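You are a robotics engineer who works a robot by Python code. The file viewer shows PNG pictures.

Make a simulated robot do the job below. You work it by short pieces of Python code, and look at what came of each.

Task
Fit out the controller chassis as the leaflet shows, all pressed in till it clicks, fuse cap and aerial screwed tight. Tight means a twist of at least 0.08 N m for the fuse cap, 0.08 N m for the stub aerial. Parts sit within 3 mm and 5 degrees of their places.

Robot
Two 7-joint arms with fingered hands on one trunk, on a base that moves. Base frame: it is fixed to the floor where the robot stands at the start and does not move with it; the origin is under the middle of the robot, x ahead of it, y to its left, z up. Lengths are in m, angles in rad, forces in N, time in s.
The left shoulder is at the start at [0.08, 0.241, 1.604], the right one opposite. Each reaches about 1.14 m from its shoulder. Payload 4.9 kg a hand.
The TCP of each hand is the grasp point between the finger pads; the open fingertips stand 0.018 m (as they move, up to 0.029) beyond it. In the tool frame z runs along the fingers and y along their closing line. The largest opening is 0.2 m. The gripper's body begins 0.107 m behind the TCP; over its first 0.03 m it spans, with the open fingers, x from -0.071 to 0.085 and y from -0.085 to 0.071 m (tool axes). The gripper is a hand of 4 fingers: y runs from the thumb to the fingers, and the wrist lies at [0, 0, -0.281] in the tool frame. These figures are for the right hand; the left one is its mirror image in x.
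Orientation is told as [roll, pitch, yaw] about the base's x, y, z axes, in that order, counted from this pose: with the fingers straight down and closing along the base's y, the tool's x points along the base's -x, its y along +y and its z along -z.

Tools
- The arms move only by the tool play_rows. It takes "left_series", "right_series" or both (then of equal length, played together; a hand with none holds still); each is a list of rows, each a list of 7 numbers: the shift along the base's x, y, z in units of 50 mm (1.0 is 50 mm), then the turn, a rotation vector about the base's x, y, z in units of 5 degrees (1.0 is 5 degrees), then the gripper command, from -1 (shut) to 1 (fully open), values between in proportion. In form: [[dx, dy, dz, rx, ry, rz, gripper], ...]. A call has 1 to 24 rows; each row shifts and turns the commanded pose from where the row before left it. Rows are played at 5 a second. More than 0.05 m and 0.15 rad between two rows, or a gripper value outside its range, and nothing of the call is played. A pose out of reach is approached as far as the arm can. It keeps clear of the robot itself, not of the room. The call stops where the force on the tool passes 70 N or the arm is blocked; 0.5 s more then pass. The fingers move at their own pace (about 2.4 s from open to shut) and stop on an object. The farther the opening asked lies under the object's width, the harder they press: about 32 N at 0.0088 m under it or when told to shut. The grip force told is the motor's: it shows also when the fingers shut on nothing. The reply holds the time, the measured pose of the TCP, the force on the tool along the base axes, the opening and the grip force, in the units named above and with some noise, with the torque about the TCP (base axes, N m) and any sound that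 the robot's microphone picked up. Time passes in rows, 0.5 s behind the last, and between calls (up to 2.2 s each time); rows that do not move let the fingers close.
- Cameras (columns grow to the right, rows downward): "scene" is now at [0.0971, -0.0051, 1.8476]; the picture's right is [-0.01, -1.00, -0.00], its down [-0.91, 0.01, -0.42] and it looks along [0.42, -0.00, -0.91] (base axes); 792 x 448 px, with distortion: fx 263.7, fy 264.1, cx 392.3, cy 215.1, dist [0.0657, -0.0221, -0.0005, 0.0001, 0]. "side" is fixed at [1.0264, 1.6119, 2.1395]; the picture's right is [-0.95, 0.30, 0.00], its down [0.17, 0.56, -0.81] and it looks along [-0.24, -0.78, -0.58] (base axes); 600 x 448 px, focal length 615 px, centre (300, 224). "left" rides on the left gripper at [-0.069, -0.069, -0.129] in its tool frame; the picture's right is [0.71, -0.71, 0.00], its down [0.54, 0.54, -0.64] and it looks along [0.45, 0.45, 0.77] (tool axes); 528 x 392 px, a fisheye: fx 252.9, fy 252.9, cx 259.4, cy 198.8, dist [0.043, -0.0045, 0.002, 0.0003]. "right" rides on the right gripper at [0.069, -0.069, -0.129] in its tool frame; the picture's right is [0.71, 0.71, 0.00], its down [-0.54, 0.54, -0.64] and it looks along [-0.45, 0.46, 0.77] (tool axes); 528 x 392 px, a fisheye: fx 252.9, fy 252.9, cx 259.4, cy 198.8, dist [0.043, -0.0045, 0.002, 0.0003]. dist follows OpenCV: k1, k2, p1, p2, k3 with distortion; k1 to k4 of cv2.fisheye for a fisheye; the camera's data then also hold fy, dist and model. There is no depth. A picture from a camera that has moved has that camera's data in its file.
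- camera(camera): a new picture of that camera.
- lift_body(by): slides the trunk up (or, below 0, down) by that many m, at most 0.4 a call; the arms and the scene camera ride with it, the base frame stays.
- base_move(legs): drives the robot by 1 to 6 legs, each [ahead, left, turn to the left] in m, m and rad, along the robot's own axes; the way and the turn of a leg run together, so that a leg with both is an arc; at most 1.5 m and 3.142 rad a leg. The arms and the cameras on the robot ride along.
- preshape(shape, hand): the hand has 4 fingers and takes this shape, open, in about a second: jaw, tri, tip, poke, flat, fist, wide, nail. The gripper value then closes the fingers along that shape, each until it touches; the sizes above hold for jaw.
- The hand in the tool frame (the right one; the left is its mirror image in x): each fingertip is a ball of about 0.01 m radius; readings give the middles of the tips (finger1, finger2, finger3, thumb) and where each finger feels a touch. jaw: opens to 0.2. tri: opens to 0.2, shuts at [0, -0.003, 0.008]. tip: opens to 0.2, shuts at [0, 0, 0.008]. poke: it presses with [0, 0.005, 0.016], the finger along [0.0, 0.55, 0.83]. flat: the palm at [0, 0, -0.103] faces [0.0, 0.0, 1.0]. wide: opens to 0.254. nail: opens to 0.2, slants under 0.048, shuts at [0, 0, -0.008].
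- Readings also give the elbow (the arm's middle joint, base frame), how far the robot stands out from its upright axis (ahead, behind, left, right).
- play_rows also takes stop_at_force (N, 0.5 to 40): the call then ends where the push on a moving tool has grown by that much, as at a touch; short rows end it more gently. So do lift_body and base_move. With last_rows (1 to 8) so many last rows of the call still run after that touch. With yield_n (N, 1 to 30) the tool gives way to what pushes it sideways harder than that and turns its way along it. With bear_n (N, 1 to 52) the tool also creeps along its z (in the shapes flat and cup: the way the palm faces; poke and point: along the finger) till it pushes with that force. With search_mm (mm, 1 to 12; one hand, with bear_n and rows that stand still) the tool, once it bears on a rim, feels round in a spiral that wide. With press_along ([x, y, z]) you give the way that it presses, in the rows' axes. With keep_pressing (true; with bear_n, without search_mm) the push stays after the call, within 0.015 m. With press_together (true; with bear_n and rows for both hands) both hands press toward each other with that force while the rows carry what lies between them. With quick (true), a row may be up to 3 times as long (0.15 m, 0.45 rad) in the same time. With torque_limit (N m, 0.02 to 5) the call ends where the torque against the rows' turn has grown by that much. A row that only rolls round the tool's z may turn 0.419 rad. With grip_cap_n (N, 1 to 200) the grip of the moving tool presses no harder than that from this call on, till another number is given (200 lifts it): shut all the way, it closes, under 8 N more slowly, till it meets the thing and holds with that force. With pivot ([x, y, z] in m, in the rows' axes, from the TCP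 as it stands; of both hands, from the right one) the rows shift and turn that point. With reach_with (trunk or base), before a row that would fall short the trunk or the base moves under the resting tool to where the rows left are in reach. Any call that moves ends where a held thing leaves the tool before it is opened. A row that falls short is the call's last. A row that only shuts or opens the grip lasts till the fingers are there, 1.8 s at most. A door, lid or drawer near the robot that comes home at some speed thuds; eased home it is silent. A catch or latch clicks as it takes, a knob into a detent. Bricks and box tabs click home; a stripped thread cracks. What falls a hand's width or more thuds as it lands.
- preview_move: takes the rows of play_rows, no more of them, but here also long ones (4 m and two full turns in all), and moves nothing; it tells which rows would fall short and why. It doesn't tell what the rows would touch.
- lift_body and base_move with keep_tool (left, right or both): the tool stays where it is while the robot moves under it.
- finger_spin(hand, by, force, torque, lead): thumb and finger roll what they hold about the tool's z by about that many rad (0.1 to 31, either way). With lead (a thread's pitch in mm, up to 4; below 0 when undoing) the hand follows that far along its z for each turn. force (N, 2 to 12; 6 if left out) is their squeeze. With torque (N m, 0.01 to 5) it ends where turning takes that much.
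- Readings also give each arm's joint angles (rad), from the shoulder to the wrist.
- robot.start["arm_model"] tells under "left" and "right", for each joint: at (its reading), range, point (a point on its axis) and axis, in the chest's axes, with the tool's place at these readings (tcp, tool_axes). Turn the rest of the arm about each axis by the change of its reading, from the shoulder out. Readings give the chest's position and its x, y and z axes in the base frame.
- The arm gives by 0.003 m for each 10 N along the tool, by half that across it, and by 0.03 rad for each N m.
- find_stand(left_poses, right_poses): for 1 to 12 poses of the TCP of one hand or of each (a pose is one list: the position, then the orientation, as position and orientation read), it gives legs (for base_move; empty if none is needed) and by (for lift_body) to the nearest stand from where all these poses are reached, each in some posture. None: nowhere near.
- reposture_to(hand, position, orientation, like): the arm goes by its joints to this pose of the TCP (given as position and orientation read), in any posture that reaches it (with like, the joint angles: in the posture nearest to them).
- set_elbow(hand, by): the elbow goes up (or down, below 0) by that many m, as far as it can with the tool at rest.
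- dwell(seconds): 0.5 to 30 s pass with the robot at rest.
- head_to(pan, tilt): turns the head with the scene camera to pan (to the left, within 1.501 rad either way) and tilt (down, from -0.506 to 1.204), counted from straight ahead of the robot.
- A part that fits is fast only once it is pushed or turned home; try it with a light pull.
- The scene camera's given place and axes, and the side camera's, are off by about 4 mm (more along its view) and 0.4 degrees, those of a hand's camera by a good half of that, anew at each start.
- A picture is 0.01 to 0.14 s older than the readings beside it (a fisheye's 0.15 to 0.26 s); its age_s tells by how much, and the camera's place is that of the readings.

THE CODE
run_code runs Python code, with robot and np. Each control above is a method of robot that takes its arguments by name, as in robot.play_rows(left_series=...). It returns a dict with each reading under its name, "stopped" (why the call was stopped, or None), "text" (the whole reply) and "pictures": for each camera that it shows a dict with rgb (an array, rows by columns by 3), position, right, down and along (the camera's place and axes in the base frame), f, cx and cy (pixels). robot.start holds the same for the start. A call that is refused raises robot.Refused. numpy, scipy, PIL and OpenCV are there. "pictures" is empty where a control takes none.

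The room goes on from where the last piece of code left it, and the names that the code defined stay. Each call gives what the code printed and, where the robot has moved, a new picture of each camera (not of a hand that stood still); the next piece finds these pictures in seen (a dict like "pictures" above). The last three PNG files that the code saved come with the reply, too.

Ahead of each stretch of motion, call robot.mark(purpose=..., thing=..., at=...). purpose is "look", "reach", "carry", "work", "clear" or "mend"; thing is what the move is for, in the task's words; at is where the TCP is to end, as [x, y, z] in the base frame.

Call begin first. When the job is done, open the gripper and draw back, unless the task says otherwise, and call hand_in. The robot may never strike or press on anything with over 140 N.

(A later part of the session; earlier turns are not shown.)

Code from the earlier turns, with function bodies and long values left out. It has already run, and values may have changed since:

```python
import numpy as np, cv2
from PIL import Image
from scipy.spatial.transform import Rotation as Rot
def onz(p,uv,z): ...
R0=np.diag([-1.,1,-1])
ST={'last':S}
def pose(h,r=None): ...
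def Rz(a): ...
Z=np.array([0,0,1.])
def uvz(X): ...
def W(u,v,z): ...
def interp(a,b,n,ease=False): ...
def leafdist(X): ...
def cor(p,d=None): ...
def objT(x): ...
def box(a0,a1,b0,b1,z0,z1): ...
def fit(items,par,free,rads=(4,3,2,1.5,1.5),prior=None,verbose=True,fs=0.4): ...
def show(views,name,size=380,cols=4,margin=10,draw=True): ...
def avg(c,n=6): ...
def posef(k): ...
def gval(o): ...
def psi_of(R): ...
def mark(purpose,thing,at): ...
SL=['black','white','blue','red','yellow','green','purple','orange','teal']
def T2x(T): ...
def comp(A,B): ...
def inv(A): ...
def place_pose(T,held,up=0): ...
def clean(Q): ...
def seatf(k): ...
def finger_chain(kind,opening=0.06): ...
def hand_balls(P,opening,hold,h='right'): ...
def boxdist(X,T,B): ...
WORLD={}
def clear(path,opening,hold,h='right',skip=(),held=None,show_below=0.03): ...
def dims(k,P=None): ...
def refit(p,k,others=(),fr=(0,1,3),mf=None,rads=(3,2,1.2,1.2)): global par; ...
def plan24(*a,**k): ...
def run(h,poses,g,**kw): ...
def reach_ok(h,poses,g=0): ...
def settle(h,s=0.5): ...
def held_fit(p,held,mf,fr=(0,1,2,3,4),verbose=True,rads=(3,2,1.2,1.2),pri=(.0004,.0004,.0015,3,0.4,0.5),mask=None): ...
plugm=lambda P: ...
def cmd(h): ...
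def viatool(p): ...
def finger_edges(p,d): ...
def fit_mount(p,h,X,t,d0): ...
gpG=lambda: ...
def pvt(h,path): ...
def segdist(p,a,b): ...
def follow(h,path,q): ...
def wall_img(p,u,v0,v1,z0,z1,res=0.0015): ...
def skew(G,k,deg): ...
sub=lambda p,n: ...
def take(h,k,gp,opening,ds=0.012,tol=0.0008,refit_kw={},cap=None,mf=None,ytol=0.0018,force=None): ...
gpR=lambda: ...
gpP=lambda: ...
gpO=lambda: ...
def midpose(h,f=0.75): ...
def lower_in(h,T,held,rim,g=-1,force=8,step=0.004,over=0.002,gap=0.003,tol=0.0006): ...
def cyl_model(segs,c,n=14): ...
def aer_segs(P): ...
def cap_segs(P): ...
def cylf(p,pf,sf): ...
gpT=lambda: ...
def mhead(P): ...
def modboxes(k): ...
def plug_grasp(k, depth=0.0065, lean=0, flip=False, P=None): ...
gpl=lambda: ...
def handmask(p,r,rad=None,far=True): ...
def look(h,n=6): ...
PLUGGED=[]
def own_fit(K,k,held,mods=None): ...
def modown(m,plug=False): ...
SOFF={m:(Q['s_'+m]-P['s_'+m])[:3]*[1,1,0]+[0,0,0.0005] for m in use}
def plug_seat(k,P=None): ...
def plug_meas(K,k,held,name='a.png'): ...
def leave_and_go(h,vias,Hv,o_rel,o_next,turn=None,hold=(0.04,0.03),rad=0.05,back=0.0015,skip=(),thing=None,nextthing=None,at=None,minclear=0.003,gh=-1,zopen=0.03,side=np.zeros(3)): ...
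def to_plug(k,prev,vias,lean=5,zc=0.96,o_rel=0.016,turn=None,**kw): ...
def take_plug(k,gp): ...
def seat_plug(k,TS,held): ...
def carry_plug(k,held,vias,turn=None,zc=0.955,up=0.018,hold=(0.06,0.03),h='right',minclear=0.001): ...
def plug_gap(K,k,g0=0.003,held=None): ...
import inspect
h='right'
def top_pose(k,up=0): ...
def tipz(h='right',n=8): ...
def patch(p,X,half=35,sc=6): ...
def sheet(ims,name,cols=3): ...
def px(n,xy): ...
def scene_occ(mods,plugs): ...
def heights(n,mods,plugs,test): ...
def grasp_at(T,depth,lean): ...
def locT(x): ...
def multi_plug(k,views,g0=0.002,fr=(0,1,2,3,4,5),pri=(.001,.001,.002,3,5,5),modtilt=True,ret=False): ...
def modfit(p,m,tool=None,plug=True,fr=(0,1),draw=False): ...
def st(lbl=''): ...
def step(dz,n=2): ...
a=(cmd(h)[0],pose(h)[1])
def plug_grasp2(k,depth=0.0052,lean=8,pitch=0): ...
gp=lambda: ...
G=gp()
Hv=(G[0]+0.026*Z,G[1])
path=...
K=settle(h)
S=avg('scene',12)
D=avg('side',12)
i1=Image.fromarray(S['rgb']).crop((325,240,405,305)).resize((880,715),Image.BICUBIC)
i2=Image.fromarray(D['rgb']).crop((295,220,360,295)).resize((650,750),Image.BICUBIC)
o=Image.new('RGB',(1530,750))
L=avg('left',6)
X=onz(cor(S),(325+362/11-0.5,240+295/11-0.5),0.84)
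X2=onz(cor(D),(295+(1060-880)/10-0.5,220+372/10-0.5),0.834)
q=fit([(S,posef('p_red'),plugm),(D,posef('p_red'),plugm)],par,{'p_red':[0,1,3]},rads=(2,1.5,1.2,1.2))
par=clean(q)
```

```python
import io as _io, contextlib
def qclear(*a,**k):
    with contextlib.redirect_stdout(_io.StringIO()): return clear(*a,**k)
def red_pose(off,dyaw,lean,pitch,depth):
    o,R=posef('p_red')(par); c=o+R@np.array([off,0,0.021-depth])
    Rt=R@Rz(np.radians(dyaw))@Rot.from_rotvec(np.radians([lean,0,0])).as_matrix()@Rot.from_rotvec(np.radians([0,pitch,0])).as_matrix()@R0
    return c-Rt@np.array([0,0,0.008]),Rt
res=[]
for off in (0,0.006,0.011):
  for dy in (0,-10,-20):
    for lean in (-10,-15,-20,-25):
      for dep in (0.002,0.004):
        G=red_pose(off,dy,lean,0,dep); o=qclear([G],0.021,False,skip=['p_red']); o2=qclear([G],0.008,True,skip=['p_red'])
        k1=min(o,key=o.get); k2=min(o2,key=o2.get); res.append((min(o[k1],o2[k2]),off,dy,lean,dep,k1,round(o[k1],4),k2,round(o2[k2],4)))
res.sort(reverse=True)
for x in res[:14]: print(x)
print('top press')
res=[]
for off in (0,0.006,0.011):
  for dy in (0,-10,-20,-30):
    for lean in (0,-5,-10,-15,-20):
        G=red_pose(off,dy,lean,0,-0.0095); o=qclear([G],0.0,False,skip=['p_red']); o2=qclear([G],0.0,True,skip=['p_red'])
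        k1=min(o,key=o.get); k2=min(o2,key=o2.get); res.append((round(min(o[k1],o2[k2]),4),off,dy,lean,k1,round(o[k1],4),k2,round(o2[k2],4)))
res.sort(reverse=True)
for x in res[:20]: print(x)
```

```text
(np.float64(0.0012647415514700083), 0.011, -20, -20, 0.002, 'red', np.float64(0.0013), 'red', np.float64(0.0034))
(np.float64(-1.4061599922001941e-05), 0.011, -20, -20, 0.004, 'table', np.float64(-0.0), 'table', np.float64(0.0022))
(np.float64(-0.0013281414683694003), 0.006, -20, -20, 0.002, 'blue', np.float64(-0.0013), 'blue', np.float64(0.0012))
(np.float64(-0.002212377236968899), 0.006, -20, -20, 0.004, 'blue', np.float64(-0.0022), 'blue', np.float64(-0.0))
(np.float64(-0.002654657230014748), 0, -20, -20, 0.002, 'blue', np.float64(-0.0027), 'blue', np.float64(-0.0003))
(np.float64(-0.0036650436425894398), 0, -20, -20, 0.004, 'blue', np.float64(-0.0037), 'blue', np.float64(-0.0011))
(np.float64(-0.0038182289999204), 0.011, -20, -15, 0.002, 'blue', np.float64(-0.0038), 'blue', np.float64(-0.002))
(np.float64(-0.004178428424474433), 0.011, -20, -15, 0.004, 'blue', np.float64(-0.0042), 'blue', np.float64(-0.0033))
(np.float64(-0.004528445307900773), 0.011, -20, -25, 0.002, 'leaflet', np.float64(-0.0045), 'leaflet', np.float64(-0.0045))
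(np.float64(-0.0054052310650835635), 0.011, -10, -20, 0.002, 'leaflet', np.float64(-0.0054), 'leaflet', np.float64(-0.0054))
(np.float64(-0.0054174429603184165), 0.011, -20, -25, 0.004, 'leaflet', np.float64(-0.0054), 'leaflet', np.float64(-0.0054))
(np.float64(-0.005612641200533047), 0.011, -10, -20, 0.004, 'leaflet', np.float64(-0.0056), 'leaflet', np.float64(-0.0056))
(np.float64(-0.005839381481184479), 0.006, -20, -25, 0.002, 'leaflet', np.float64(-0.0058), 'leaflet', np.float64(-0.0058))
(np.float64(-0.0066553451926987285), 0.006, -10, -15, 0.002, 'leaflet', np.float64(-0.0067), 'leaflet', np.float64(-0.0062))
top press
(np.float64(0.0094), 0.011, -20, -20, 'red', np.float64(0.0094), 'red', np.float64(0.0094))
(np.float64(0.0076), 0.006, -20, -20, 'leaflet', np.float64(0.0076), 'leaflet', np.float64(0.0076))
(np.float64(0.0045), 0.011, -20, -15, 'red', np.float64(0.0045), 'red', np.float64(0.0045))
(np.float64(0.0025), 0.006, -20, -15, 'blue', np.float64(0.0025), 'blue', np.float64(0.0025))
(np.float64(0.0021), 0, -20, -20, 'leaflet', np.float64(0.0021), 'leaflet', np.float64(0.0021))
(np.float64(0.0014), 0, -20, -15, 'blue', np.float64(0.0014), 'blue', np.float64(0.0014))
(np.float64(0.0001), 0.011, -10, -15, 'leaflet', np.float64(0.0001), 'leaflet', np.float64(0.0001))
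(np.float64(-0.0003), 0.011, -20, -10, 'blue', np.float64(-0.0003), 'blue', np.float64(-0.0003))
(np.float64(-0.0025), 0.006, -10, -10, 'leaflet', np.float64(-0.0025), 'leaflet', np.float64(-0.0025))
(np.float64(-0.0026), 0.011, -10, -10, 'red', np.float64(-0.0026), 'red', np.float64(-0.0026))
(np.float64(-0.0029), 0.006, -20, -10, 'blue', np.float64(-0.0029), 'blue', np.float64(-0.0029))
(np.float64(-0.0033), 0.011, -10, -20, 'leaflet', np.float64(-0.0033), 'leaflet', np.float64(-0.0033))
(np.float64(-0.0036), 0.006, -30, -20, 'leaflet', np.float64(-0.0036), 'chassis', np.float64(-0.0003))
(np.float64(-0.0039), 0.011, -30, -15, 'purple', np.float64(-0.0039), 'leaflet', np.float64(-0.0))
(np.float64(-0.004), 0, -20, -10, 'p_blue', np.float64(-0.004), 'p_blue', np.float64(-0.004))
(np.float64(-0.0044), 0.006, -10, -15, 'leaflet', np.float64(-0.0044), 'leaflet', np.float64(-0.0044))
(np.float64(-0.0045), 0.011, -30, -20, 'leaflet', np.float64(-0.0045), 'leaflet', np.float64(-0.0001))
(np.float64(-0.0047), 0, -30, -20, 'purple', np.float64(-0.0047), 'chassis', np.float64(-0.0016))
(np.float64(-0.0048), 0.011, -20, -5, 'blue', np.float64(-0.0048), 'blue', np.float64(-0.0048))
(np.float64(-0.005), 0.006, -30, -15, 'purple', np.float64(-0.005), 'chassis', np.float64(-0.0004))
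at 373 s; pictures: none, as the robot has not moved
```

```python
G=red_pose(0.011,-20,-20,0,0.002); hb=hand_balls((np.zeros(3),np.eye(3)),0.02,False,'right')
print(type(hb),[np.shape(x) for x in hb] if isinstance(hb,tuple) else np.shape(hb))
C,Rr=hb if isinstance(hb,tuple) else (hb[:,:3],hb[:,3])
np.set_printoptions(precision=4,suppress=True,linewidth=150)
sel=(abs(C[:,0])<1e-6)&(C[:,1]>0); print(np.c_[C[sel],Rr[sel]])
print(np.c_[C[-8:],Rr[-8:]])
print(WORLD['chassis'][1],T2x(WORLD['chassis'][0]))
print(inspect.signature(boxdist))
```

```text
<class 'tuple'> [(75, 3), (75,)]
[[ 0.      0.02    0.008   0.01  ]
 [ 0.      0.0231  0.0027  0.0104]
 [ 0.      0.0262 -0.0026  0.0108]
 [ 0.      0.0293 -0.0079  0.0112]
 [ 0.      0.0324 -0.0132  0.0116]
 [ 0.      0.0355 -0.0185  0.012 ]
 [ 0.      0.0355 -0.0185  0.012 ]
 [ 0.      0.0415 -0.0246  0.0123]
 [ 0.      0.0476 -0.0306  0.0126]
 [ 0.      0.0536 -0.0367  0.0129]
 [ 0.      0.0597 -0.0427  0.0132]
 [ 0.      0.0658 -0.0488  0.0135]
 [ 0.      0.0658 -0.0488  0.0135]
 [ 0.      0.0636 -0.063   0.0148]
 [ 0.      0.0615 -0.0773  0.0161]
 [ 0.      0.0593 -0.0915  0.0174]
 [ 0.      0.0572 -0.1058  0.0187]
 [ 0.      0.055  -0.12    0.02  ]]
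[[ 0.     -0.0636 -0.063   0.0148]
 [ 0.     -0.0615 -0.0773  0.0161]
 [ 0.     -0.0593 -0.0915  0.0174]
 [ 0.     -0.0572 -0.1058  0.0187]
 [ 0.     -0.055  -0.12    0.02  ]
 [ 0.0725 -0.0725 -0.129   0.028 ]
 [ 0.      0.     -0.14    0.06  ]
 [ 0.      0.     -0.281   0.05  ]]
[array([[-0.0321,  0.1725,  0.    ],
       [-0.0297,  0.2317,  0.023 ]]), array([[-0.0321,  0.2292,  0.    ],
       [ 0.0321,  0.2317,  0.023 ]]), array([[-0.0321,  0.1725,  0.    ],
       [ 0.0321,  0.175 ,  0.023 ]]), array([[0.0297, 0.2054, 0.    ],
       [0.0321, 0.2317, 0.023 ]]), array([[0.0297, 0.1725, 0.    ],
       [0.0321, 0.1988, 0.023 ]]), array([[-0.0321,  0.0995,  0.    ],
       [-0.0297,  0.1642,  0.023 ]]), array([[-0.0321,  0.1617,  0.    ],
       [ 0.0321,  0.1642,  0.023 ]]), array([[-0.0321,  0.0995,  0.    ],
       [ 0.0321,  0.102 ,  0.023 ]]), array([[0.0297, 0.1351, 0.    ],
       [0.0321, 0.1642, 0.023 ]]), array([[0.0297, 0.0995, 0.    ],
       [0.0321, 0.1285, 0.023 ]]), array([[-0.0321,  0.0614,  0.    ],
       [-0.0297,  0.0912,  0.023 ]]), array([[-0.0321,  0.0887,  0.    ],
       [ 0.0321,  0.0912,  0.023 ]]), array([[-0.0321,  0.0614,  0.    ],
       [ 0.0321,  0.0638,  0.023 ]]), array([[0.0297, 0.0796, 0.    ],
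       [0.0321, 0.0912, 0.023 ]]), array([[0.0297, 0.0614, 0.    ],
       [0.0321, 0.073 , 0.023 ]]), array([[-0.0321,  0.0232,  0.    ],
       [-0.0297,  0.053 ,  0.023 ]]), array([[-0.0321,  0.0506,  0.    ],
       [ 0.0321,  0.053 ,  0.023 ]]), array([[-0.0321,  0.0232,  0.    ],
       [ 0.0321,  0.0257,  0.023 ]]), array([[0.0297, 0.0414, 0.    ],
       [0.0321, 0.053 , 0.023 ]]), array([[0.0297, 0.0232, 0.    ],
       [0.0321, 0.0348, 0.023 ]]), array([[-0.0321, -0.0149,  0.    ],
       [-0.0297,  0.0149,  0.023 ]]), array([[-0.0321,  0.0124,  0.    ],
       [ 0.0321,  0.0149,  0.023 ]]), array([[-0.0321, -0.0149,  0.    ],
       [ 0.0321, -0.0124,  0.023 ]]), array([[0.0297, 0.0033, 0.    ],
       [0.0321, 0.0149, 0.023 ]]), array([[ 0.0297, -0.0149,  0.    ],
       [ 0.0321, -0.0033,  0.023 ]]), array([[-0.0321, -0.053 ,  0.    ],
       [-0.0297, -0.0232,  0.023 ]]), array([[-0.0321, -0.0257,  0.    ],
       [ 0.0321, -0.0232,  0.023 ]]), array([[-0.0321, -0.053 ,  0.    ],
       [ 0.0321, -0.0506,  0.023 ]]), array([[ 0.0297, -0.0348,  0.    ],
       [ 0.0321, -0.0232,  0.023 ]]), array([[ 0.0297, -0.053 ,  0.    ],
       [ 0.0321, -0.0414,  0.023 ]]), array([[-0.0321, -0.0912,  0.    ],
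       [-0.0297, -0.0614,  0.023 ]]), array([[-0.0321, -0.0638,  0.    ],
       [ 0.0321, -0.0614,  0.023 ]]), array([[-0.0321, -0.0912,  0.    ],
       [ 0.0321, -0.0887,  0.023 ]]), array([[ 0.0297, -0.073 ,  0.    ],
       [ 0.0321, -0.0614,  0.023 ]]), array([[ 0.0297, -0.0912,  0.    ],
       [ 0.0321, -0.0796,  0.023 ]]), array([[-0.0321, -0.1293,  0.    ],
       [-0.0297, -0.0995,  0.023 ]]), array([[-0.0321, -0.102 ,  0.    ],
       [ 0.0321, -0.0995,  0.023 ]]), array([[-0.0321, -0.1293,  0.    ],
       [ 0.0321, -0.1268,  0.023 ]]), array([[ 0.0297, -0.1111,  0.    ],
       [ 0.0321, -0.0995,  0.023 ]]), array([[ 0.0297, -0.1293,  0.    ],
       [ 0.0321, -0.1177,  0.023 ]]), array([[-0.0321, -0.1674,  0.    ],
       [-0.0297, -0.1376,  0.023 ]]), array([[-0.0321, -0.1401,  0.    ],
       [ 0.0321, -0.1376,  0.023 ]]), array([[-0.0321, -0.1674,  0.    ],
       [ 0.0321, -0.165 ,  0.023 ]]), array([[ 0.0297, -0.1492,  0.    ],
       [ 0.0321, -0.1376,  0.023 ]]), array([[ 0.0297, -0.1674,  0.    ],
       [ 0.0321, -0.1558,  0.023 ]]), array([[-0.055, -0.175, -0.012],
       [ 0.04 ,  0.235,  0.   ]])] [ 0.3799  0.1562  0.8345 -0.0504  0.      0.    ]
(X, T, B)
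at 373 s; pictures: none, as the robot has not moved
```

```python
from scipy.optimize import minimize
def bdist(X,T,B):
    L=(X-T[0])@T[1]; d=np.maximum(np.maximum(B[0]-L,L-B[1]),0); return np.linalg.norm(d,axis=1)
OB=[]
for m in SL:
    T=seatf(m)(par); T=(T[0]+W(*SOFF.get(m,np.zeros(3))),T[1]); d=dims(m)
    OB+=[(m,T,box(-d[0]/2,d[0]/2,-d[1]/2,d[1]/2,0,d[2])),(m+'_rib',T,box(d[0]/2,d[0]/2+0.0036,-0.0021,0.0021,0,d[2]-0.0017))]
    if m in SL[2:]: OB.append((m+'_head',T,box(-.0147,.0147,-.0037,.0037,d[2],d[2]+0.008)))
for k in ('p_blue','p_yellow'): OB.append((k,plug_seat(k),modboxes(k)[0]))
OB.append(('chassis',WORLD['chassis'][0],box(-0.055,0.04,-0.175,0.235,-0.012,0))); OB.append(('rails',WORLD['chassis'][0],box(-0.0321,0.0321,-0.168,0.232,0,0.023)))
OB.append(('base',WORLD['leafback'][0],WORLD['leafback'][1][0]))
def dense(P,op,hold):
    C,Rr=hand_balls(P,op,hold,'right'); n=72
    C1=C[:n].reshape(12,6,3); R1=Rr[:n].reshape(12,6); t=np.linspace(0,1,12)
    C2=C1[:,:1]*(1-t)[None,:,None]+C1[:,-1:]*t[None,:,None]; R2=R1[:,:1]*(1-t)+R1[:,-1:]*t
    return np.r_[C2.reshape(-1,3),C[n:]],np.r_[R2.ravel(),Rr[n:]]
def cl2(P,op,hold,obs=None):
    C,Rr=dense(P,op,hold); o={n:(bdist(C,T,B)-Rr).min() for n,T,B in (obs or OB)}
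    o['leaflet']=(leafdist(C)-Rr).min(); o['table']=(C[:,2]-Rr-0.8226).min(); return o
def best(o,n=4): return {k:round(float(o[k])*1e3,1) for k in sorted(o,key=o.get)[:n]}
def cost(x,dep,op,dymax,leanmax,offmax):
    off,dy,lean,pitch=x; G=red_pose(off/1e3,dy,lean,pitch,dep); o=cl2(G,op,False); o2=cl2(G,0.008,True)
    v=np.array([o[k]+(0.002 if k=='table' else 0) for k in o]+[o2[k]+(0.005 if k=='table' else 0.001) for k in o2])*1e3
    return np.log(np.exp(-v*2).sum())/2+10*max(0,abs(dy)-dymax)+10*max(0,abs(lean)-leanmax)+10*max(0,abs(off)-offmax)
for dep in (0.002,0.0035):
  for dymax,leanmax in ((12,18),(20,18),(20,22),(25,15)):
    bs_=None
    for x0 in ([8,-12,-17,0],[11,-18,-15,3],[3,-18,-17,-3]):
        s=minimize(cost,x0,args=(dep,0.019,dymax,leanmax,12),method='Nelder-Mead',options=dict(maxfev=260,xatol=0.2,fatol=0.02,initial_simplex=np.array(x0)+np.r_[np.zeros((1,4)),np.eye(4)*3]))
        if bs_ is None or s.fun<bs_.fun: bs_=s
    x=bs_.x; G=red_pose(x[0]/1e3,*x[1:],dep); print(dep,dymax,leanmax,x.round(1),best(cl2(G,0.019,False)),best(cl2(G,0.008,True),3))
```

```text
0.002 12 18 [ 11.8 -12.  -18.    3.5] {'red': 0.8, 'red_rib': 1.7, 'table': 3.0, 'leaflet': 6.7} {'red': 2.4, 'red_rib': 2.9, 'table': 3.3}
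0.002 20 18 [ 12.  -18.9 -18.   -1.3] {'blue': 2.9, 'table': 3.0, 'red': 3.1, 'p_blue': 6.6} {'blue': 4.3, 'red': 4.4, 'table': 4.7}
0.002 20 22 [ 12.  -20.  -20.   -0.4] {'table': 2.3, 'red': 5.2, 'blue': 5.3, 'leaflet': 6.0} {'table': 4.2, 'leaflet': 6.0, 'red': 6.5}
0.002 25 15 [ 12.  -18.8 -15.   -0.6] {'blue': -0.4, 'red': -0.2, 'p_blue': 3.6, 'table': 4.0} {'blue': 0.8, 'red': 0.9, 'table': 5.4}
0.0035 12 18 [ 12.  -11.5 -18.    1.2] {'red': 0.2, 'table': 1.5, 'leaflet': 1.5, 'red_rib': 1.9} {'leaflet': 1.6, 'red': 1.6, 'red_rib': 3.1}
0.0035 20 18 [ 12.  -19.2 -18.   -0.9] {'table': 1.5, 'blue': 2.2, 'red': 2.4, 'p_blue': 6.7} {'table': 3.2, 'blue': 3.5, 'red': 3.6}
0.0035 20 22 [ 11.9 -19.8 -19.5  -0.3] {'table': 1.0, 'blue': 4.0, 'red': 4.0, 'leaflet': 6.5} {'table': 2.8, 'red': 5.3, 'blue': 5.4}
0.0035 25 15 [ 12.  -19.  -15.   -0.6] {'blue': -1.2, 'red': -0.9, 'table': 2.5, 'p_blue': 3.6} {'blue': 0.0, 'red': 0.2, 'table': 3.9}
at 373 s; pictures: none, as the robot has not moved
```

```python
RP=dict(off=0.010,dy=-19,lean=-19,pitch=0,dep=0.0025)
gpr=lambda:red_pose(RP['off'],RP['dy'],RP['lean'],RP['pitch'],RP['dep'])
G=gpr(); print(uvz(G[0]),psi_of(G[1]),best(cl2(G,0.02,False)),best(cl2(G,0.008,True)))
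dirb=(-G[1][:,2]+Z); dirb/=np.linalg.norm(dirb)
Hv=(G[0]+0.03*dirb,G[1]); print(best(cl2(Hv,0.02,False)))
a=(cmd(h)[0],pose(h)[1])
vias=[W(0.748,0.19,0.90),W(0.72,0.08,0.935),W(0.55,0.05,0.97),W(0.475,0.15,0.965),G[0]+0.085*dirb]
for turn_hold in [(0.18,0.06)]:
    path=plan24(a,vias,Hv,hold=turn_hold,rad=0.05)
    print(len(path)); clear(path,0.029,False,skip=['p_red'],show_below=0.04)
    for p in path: print(uvz(p[0]).round(3),round(psi_of(p[1])),best(cl2(p,0.025,False),2))
print(reach_ok(h,path+[G]) if len(path)<24 else reach_ok(h,path))
```

```text
[0.4602 0.209  0.8487] -96.85154386287839 {'table': 2.0, 'blue': 2.9, 'red': 3.8, 'p_blue': 6.7} {'table': 3.9, 'blue': 4.6, 'red': 5.2, 'leaflet': 7.7}
{'leaflet': 11.4, 'red': 20.4, 'blue': 20.8, 'red_rib': 21.0}
18
clear: {'leaflet': 0.0113, 'red': 0.0132, 'blue': 0.014, 'p_green': 0.015, 'p_blue': 0.02, 'chassis': 0.0247, 'leafback': 0.0276, 'table': 0.0289, 'purple': 0.03, 'orange': 0.0308, 'yellow': 0.0387}
[0.751 0.201 0.873] -18 {'table': 29.1, 'base': 48.8}
[0.749 0.192 0.891] -18 {'table': 47.2, 'leaflet': 53.9}
[0.738 0.153 0.912] -18 {'leaflet': 44.0, 'table': 68.2}
[0.726 0.111 0.926] -18 {'leaflet': 67.3, 'table': 82.0}
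[0.696 0.079 0.939] -18 {'leaflet': 93.7, 'table': 95.3}
[0.661 0.07  0.947] -22 {'leaflet': 99.2, 'table': 104.0}
[0.633 0.065 0.953] -30 {'leaflet': 95.7, 'green_rib': 109.7}
[0.604 0.06  0.959] -38 {'p_yellow': 97.0, 'leaflet': 97.0}
[0.575 0.057 0.964] -46 {'p_yellow': 87.4, 'yellow_rib': 93.9}
[0.547 0.066 0.968] -54 {'p_yellow': 82.5, 'p_blue': 89.5}
[0.524 0.085 0.968] -61 {'p_blue': 78.0, 'blue': 88.1}
[0.506 0.108 0.967] -69 {'p_blue': 77.0, 'leaflet': 79.7}
[0.49  0.133 0.965] -77 {'leaflet': 66.4, 'p_yellow': 75.1}
[0.478 0.159 0.958] -85 {'leaflet': 52.0, 'p_yellow': 58.6}
[0.474 0.185 0.945] -93 {'leaflet': 35.1, 'red_rib': 53.2}
[0.471 0.206 0.914] -97 {'leaflet': 16.3, 'red_rib': 33.0}
[0.467 0.208 0.89 ] -97 {'leaflet': 12.4, 'red': 23.3}
[0.465 0.208 0.878] -97 {'leaflet': 11.4, 'red': 18.9}
True
at 373 s; pictures: scene, side
```

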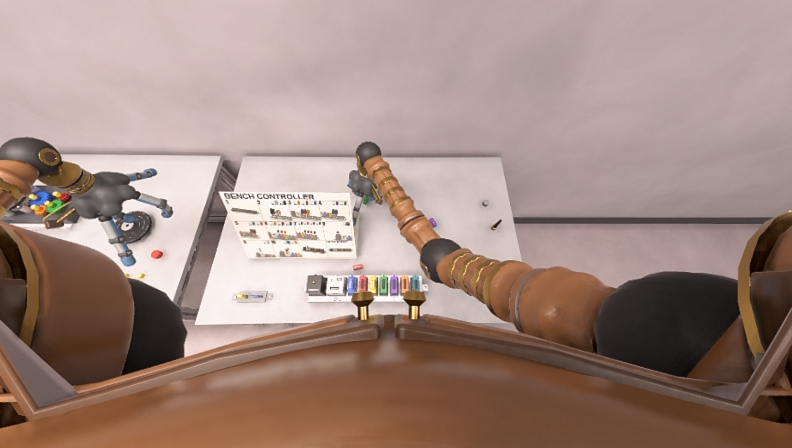

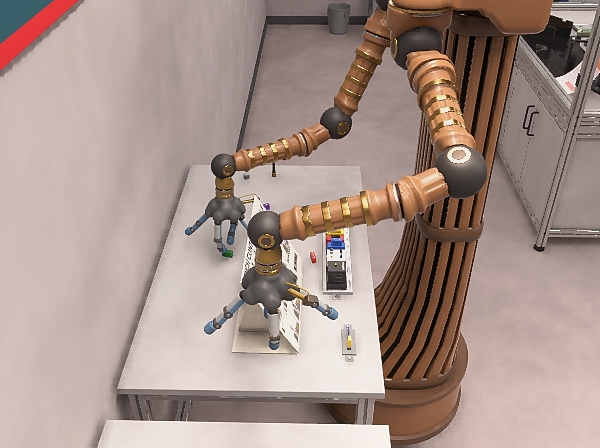

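```python
path2=path[:14]+interp(path[13],path[14],2)+interp(path[14],path[15],2)+interp(path[15],path[16],2)+interp(path[16],path[17],2)
print(len(path2)); assert reach_ok(h,path2)
mark('mend','red plug',G[0])
r=run(h,path2,[gval(0.029)]*5+[gval(0.02)]*(len(path2)-6)); K=settle(h); KM1=K
print('q',ST['last']['right_joint angles'],uvz(pose(h)[0]),uvz(cmd(h)[0]))
refit(K,'p_red',mf=plugm,rads=(4,3,2,1.2))
T=seatf('red')(par)
show([(viatool(K),[(posef('p_red')(par),plugm(par))])],'a.png',500,margin=25)
Image.fromarray(K['rgb']).resize((1056,784),Image.LANCZOS).save('b.png')
```

```text
22
t 382.6 uvz [0.464  0.2087 0.8783] psi -96.6 z [-0.321  0.037 -0.946] F [-0.3  0.4  0.3] mean None T [ 0.   -0.01  0.02] open 0.0187 grip 0.1
q [0.37, 0.401, -1.557, 1.543, 0.717, -1.632, 1.309] [0.4636 0.2083 0.8797] [0.4646 0.2088 0.8786]
p_red [  0.4555   0.2191   0.8226 -77.8515] -> [  0.4551   0.2198   0.8226 -77.3551] [(90, 0.23)]
at 383 s; pictures: scene, right, side, a.png, b.png
```

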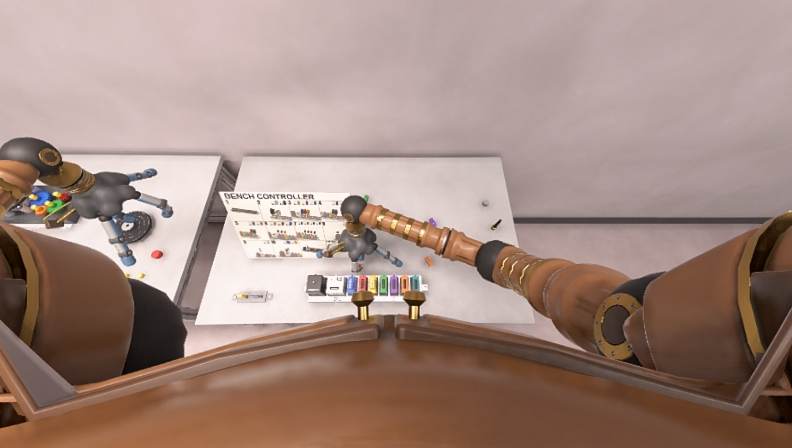

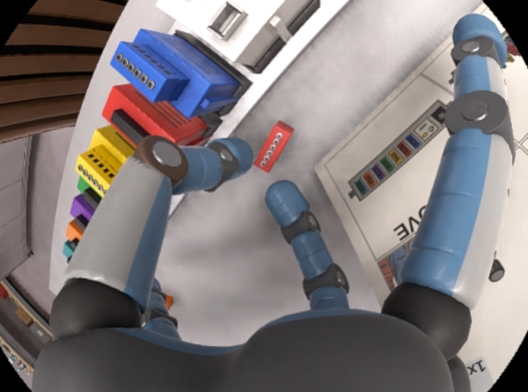

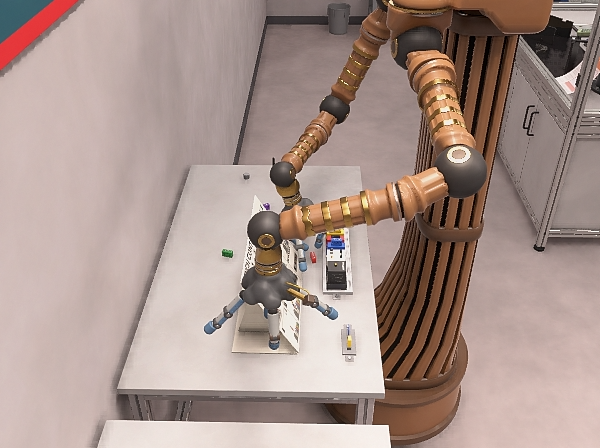

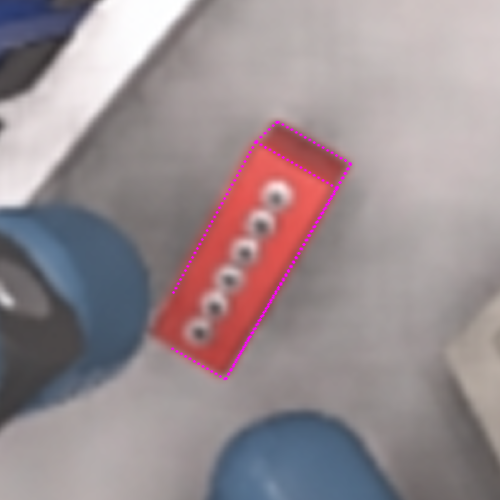

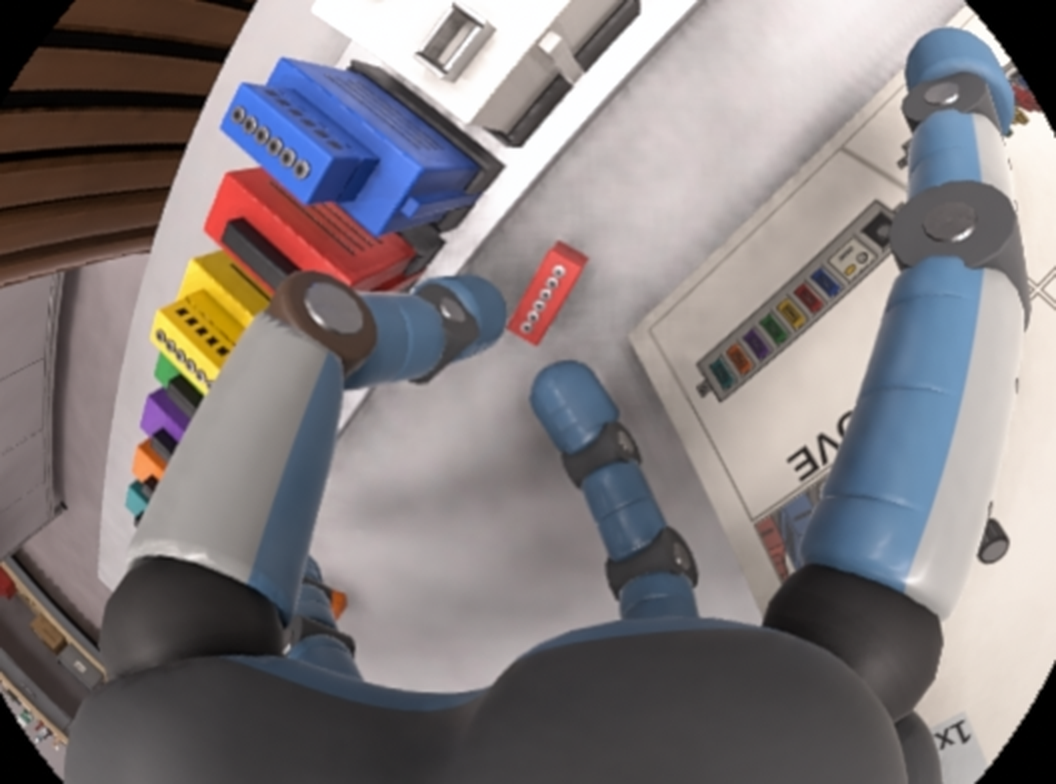

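```python
print(ST['last']['right_fingertips'])
G=gpr(); print(uvz(G[0]),best(cl2(G,0.02,False)))
a=midpose(h); a=(a[0],pose(h)[1])
r=run(h,[a]+interp(a,G,6)+[G],gval(0.02),stop_at_force=3)
K=look(h,8); KM2=K; refit(K,'p_red',mf=plugm); G=gpr(); a=pose(h); print('to go (tool)',a[1].T@(G[0]-a[0]),'vs cmd',a[1].T@(G[0]-cmd(h)[0]))
show([(viatool(K),[(posef('p_red')(par),plugm(par))])],'a.png',500,margin=35)
```

```text
[[0.1452, 0.0007, -0.0125], [0.0, 0.0187, 0.0079], [-0.1459, 0.0007, -0.0128], [0.0, -0.0195, 0.0082]]
[0.4598 0.2097 0.8487] {'table': 2.0, 'blue': 2.4, 'red': 3.7, 'p_blue': 6.2}
t 384.9 uvz [0.4604 0.2104 0.8451] psi -96.6 z [-0.324  0.038 -0.945] F [-0.8 -0.2  0. ] mean None T [-0.    0.03  0.03] open 0.0187 grip 0.0
p_red [  0.4551   0.2198   0.8226 -77.3551] -> [  0.4558   0.2215   0.8226 -77.6643] [(82, 0.28)]
to go (tool) [ 0.001  -0.0012 -0.0034] vs cmd [0.0019 0.0002 0.0001]
at 385 s; pictures: scene, right, side, a.png
```

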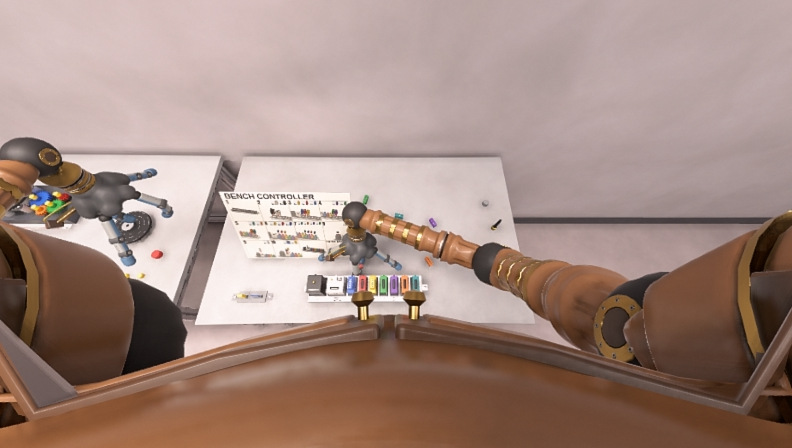

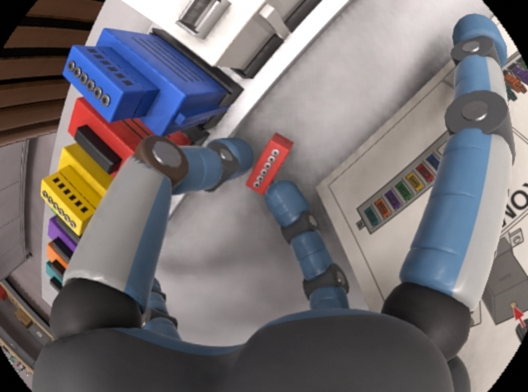

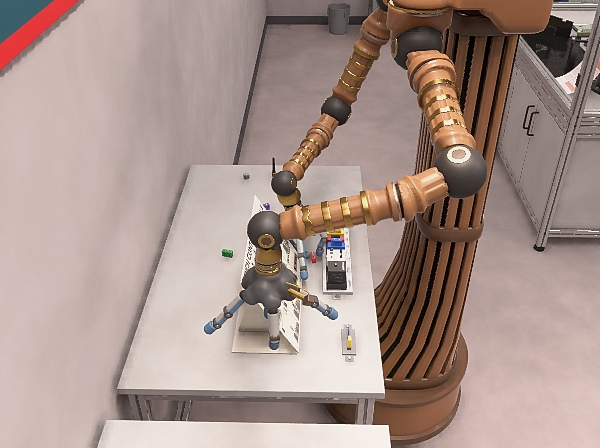

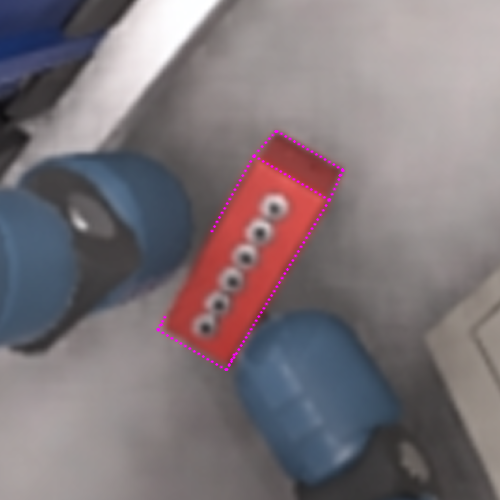

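```python
a=pose(h); b=(a[0]+W(-0.0004,0.002,0),a[1])
r=run(h,[a,b,b,b,b],[gval(0.02),gval(0.02),-1,-1],grip_cap_n=14)
print(r['right_fingertips'],r['right_touch'])
K=look(h,8); KM3=K
HELD=comp(inv(K['tool']),posef('p_red')(par))
for it in range(3): HELD=held_fit(K,HELD,plugm,pri=(.003,.003,.002,10,8,4),fr=(0,1,2,3,4,5),rads=(5,3,2,1.2))
print(T2x(comp(K['tool'],HELD)))
show([(viatool(K),[(comp(K['tool'],HELD),plugm(par))])],'a.png',500,margin=35)
```

```text
t 386.7 uvz [0.459  0.2102 0.8478] psi -96.6 z [-0.324  0.038 -0.945] F [-0.  -0.5 -0.2] mean [-0.2 -0.1  0.6] T [-0.02 -0.01 -0.01] open 0.0117 grip 14.3
   | right_touch: [-, [-0.0019, 0.0075, 0.0091], -, [0.001, -0.0074, 0.007]]
[[0.1299, 0.0004, -0.0018], [-0.001, 0.0142, 0.0078], [-0.1295, -0.0003, -0.0009], [0.0001, -0.0141, 0.0068]] [None, [-0.0019, 0.0075, 0.0091], None, [0.001, -0.0074, 0.007]]
held [  0.4558   0.2215   0.8226 -77.6643  -0.       0.    ] change [ 0.0001  0.0015 -0.0002 -4.7055 -0.2207 -1.3473] [(39, 0.49)]
held [  0.4559   0.223    0.8224 -82.3698  -0.2207  -1.3473] change [-0.0011  0.0001  0.     -7.0187 -5.487  -0.2175] [(64, 0.26)]
held [  0.4548   0.2231   0.8225 -89.3885  -5.7078  -1.5648] change [-0.0005 -0.0001  0.     -0.8649 -1.2833 -0.2874] [(63, 0.11)]
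[  0.4543   0.2229   0.8225 -90.2534  -6.9911  -1.8523]
at 387 s; pictures: scene, right, side, a.png
```

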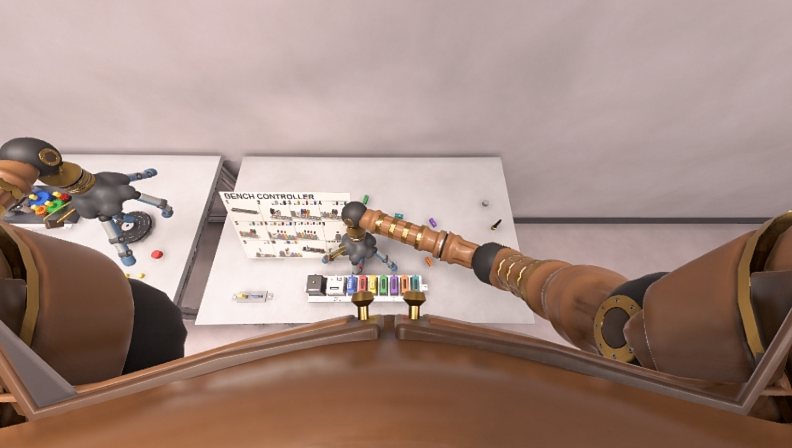

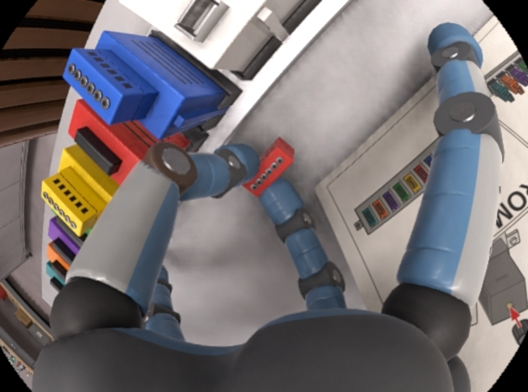

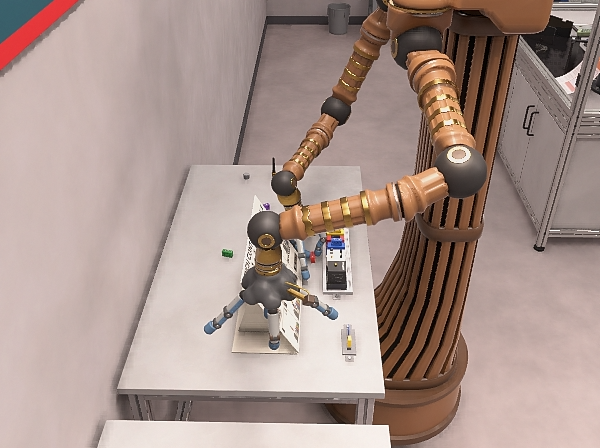

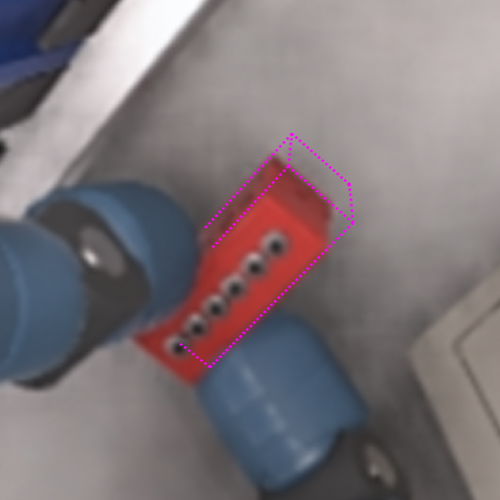

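```python
T=comp(K['tool'],HELD); HELD=comp(inv(K['tool']),(T[0]+T[1]@np.array([0.004,0,0]),T[1]))
for it in range(2): HELD=held_fit(K,HELD,plugm,pri=(.003,.003,.002,10,8,4),fr=(0,1,2,3,4,5),rads=(3,2,1.2))
print(T2x(comp(K['tool'],HELD)), 'pinch in plug frame',comp(inv(HELD),(np.array([0,0,0.0075]),np.eye(3)))[0])
show([(viatool(K),[(comp(K['tool'],HELD),plugm(par))])],'a.png',500,margin=35)
WORLD.pop('p_red')
res=[]
for u in np.arange(0.50,0.60,0.02):
  for v in np.arange(0.02,0.15,0.02):
    for b in (-90,-75,-60,-45):
        T=objT([u,v,0.8226,b,0,0]); P=place_pose(T,HELD); G2=grasp_at(T,0.003,0)
        os=[qclear([P],0.024,False),qclear([P],0.01,True),qclear([G2],0.024,False),qclear([G2],0.01,True)]
        m=min((v_,k) for o in os for k,v_ in o.items() if k!='table'); res.append((round(m[0],4),m[1],round(u,2),round(v,2),b))
res.sort(reverse=True)
for x in res[:12]: print(x)
print([x for x in res if x[0]>0.012 and x[3]>0.07][:10])
```

```text
held [  0.4543   0.2189   0.8226 -90.2534  -6.9911  -1.8523] change [-0.0001 -0.0008  0.0001  0.1274 -0.1317  1.4743] [(79, 0.13)]
held [  0.4543   0.2182   0.8227 -90.1261  -7.1228  -0.378 ] change [ 0.      0.0001 -0.      0.0398  0.001   0.4175] [(79, 0.1)]
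[  0.4543   0.2182   0.8227 -90.0863  -7.1218   0.0395] pinch in plug frame [0.0077 0.0001 0.0181]
(np.float64(0.0469), 'p_orange', np.float64(0.54), np.float64(0.02), -90)
(np.float64(0.0467), 'p_teal', np.float64(0.56), np.float64(0.02), -90)
(np.float64(0.0426), 'p_purple', np.float64(0.54), np.float64(0.02), -75)
(np.float64(0.036), 'p_teal', np.float64(0.56), np.float64(0.04), -90)
(np.float64(0.0355), 'leaflet', np.float64(0.54), np.float64(0.04), -75)
(np.float64(0.033), 'p_purple', np.float64(0.58), np.float64(0.02), -90)
(np.float64(0.0315), 'p_orange', np.float64(0.54), np.float64(0.04), -90)
(np.float64(0.0306), 'orange', np.float64(0.52), np.float64(0.04), -75)
(np.float64(0.03), 'teal', np.float64(0.52), np.float64(0.02), -75)
(np.float64(0.0283), 'leafback', np.float64(0.56), np.float64(0.06), -90)
(np.float64(0.028), 'teal', np.float64(0.52), np.float64(0.02), -90)
(np.float64(0.0264), 'leaflet', np.float64(0.58), np.float64(0.08), -45)
[(np.float64(0.0264), 'leaflet', np.float64(0.58), np.float64(0.08), -45), (np.float64(0.0249), 'red', np.float64(0.52), np.float64(0.08), -60), (np.float64(0.0247), 'p_purple', np.float64(0.56), np.float64(0.08), -45), (np.float64(0.0221), 'leaflet', np.float64(0.52), np.float64(0.1), -60), (np.float64(0.022), 'leafback', np.float64(0.58), np.float64(0.08), -90), (np.float64(0.022), 'leafback', np.float64(0.56), np.float64(0.08), -90), (np.float64(0.0202), 'p_teal', np.float64(0.56), np.float64(0.1), -45), (np.float64(0.0147), 'red', np.float64(0.54), np.float64(0.1), -45), (np.float64(0.0147), 'red', np.float64(0.54), np.float64(0.08), -45), (np.float64(0.0147), 'p_purple', np.float64(0.58), np.float64(0.08), -75)]
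at 387 s; pictures: a.png
```

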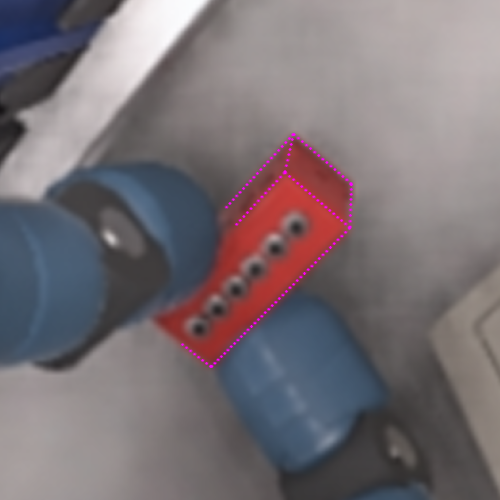

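```python
TD=objT([0.525,0.075,0.8226,-60,0,0]); H=place_pose(TD,HELD,0.006)
a=(cmd(h)[0],pose(h)[1])
path=plan24(a,[a[0]+0.035*dirb,W(0.49,0.15,0.895),H[0]+0.03*Z],H,hold=(0.035,0.015),rad=0.03,ds=0.028)
print(len(path)); o=clear(path[1:],0.01,True,held=(HELD,modboxes('p_red')[0]),show_below=0.03)
for p in path: print(uvz(p[0]).round(3),round(psi_of(p[1])),best(cl2(p,0.01,True),2))
assert min(o.values())>0.003 and reach_ok(h,path)
mark('mend','red plug',H[0]-0.006*Z)
r=run(h,path,-1); K=settle(h); KM4=K
for it in range(2): HELD=held_fit(K,HELD,plugm,pri=(.001,.001,.001,4,4,4),fr=(0,1,2,3,4,5),rads=(3,2,1.2))
print(T2x(comp(K['tool'],HELD)))
show([(viatool(K),[(comp(K['tool'],HELD),plugm(par))])],'a.png',500,margin=35)
```

```text
11
clear: {'leaflet': 0.0071, 'blue': 0.0076, 'red': 0.0088, 'table': 0.0105, 'p_blue': 0.011, 'leafback': 0.0199, 'chassis': 0.0222, 'purple': 0.025, 'green': 0.026}
[0.46  0.211 0.848] -97 {'table': 3.0, 'blue': 3.6}
[0.462 0.211 0.859] -97 {'leaflet': 7.1, 'blue': 10.8}
[0.469 0.202 0.881] -96 {'leaflet': 16.9, 'red_rib': 25.5}
[0.478 0.18  0.889] -91 {'leaflet': 25.7, 'red_rib': 36.5}
[0.488 0.157 0.892] -87 {'leaflet': 28.6, 'p_yellow': 44.0}
[0.498 0.134 0.892] -82 {'leaflet': 28.0, 'table': 48.1}
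[0.509 0.112 0.89 ] -77 {'leaflet': 25.4, 'table': 45.7}
[0.52  0.089 0.886] -72 {'leaflet': 32.1, 'table': 42.6}
[0.53  0.071 0.874] -67 {'table': 30.4, 'leaflet': 45.6}
[0.53  0.069 0.86 ] -66 {'table': 16.8, 'leaflet': 45.4}
[0.53  0.069 0.854] -66 {'table': 10.5, 'leaflet': 44.4}
t 389.1 uvz [0.5314 0.0693 0.8541] psi -66.5 z [-0.194 -0.076 -0.978] F [ 0.6 -0.5  0.1] mean None T [ 0.    0.   -0.02] open 0.0113 grip 14.3
   | right_touch: [-, [-0.0016, 0.0085, 0.0087], -, [0.0008, -0.0064, 0.007]]
held [  0.5261   0.0755   0.8289 -60.0539  -0.0112  -0.3135] change [-0.0003  0.0001 -0.0001  0.7624 -0.6705 -0.3013] [(78, 0.16)]
held [  0.5259   0.0756   0.8288 -59.2915  -0.6816  -0.6149] change [-0.0001  0.     -0.      0.1045 -0.2948  0.1443] [(77, 0.15)]
[  0.5258   0.0756   0.8287 -59.187   -0.9764  -0.4706]
at 390 s; pictures: scene, right, side, a.png
```

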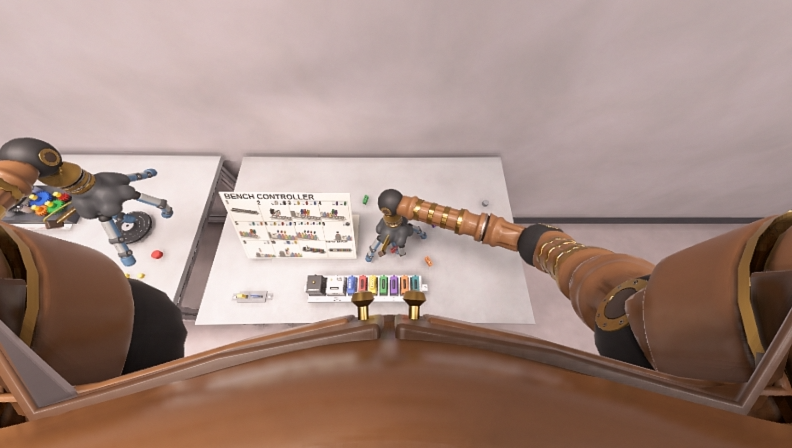

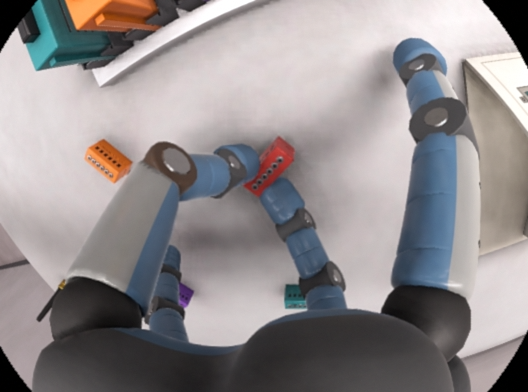

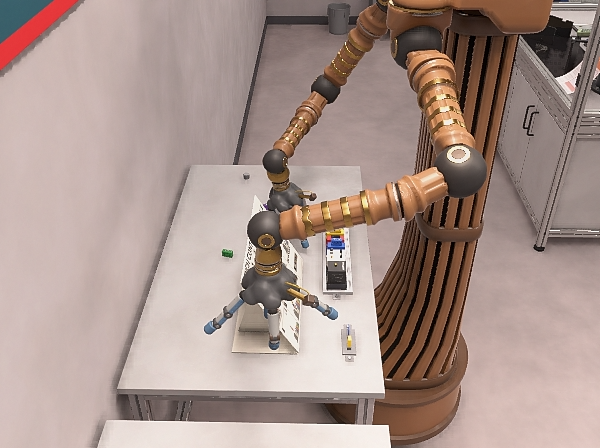

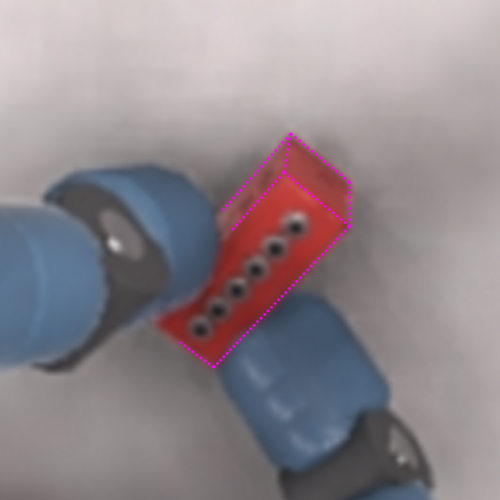

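```python
a=(cmd(h)[0],pose(h)[1]); b=(a[0]-0.008*Z,a[1])
r=run(h,[a]+interp(a,b,4),-1,stop_at_force=2); print(uvz(cmd(h)[0]),T2x(comp(pose(h),HELD)))
a=(cmd(h)[0],pose(h)[1]); ZC=(a[0]+a[1]@np.array([0,0,0.0075]))[2]
r=run(h,[a,a,a],gval(0.026)); print(r['right_fingertips'])
K=look(h,8); x=T2x(comp(K['tool'],HELD)); par['p_red']=np.array([x[0],x[1],0.8226,x[3]]); refit(K,'p_red',mf=plugm)
show([(viatool(K),[(posef('p_red')(par),plugm(par))])],'a.png',500,margin=35); print(ZC)
```

```text
t 390.7 uvz [0.5296 0.0689 0.8476] psi -66.6 z [-0.195 -0.075 -0.978] F [ 0.8  0.1 -0.3] mean None T [ 0.01 -0.03  0.  ] open 0.0113 grip 13.8
   | right_touch: [-, [-0.0009, 0.0074, 0.009], -, [0.0009, -0.007, 0.0061]]
[0.5302 0.0691 0.8464] [  0.5238   0.075    0.8219 -59.3001  -1.0901  -0.4559]
t 392.3 uvz [0.5298 0.0689 0.8478] psi -66.6 z [-0.193 -0.075 -0.978] F [ 0.2 -0.3  0.3] mean [ 0.1  0.  -0.2] T [0. 0. 0.] open 0.0263 grip 0.0
[[0.1456, -0.0004, -0.012], [-0.0009, 0.0209, 0.0076], [-0.1464, 0.0001, -0.0123], [-0.0006, -0.0228, 0.007]]
p_red [  0.5241   0.075    0.8226 -59.3016] -> [  0.5231   0.0751   0.8226 -56.6534] [(108, 0.2)]
0.8390814539340408
at 392 s; pictures: scene, right, side, a.png
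```

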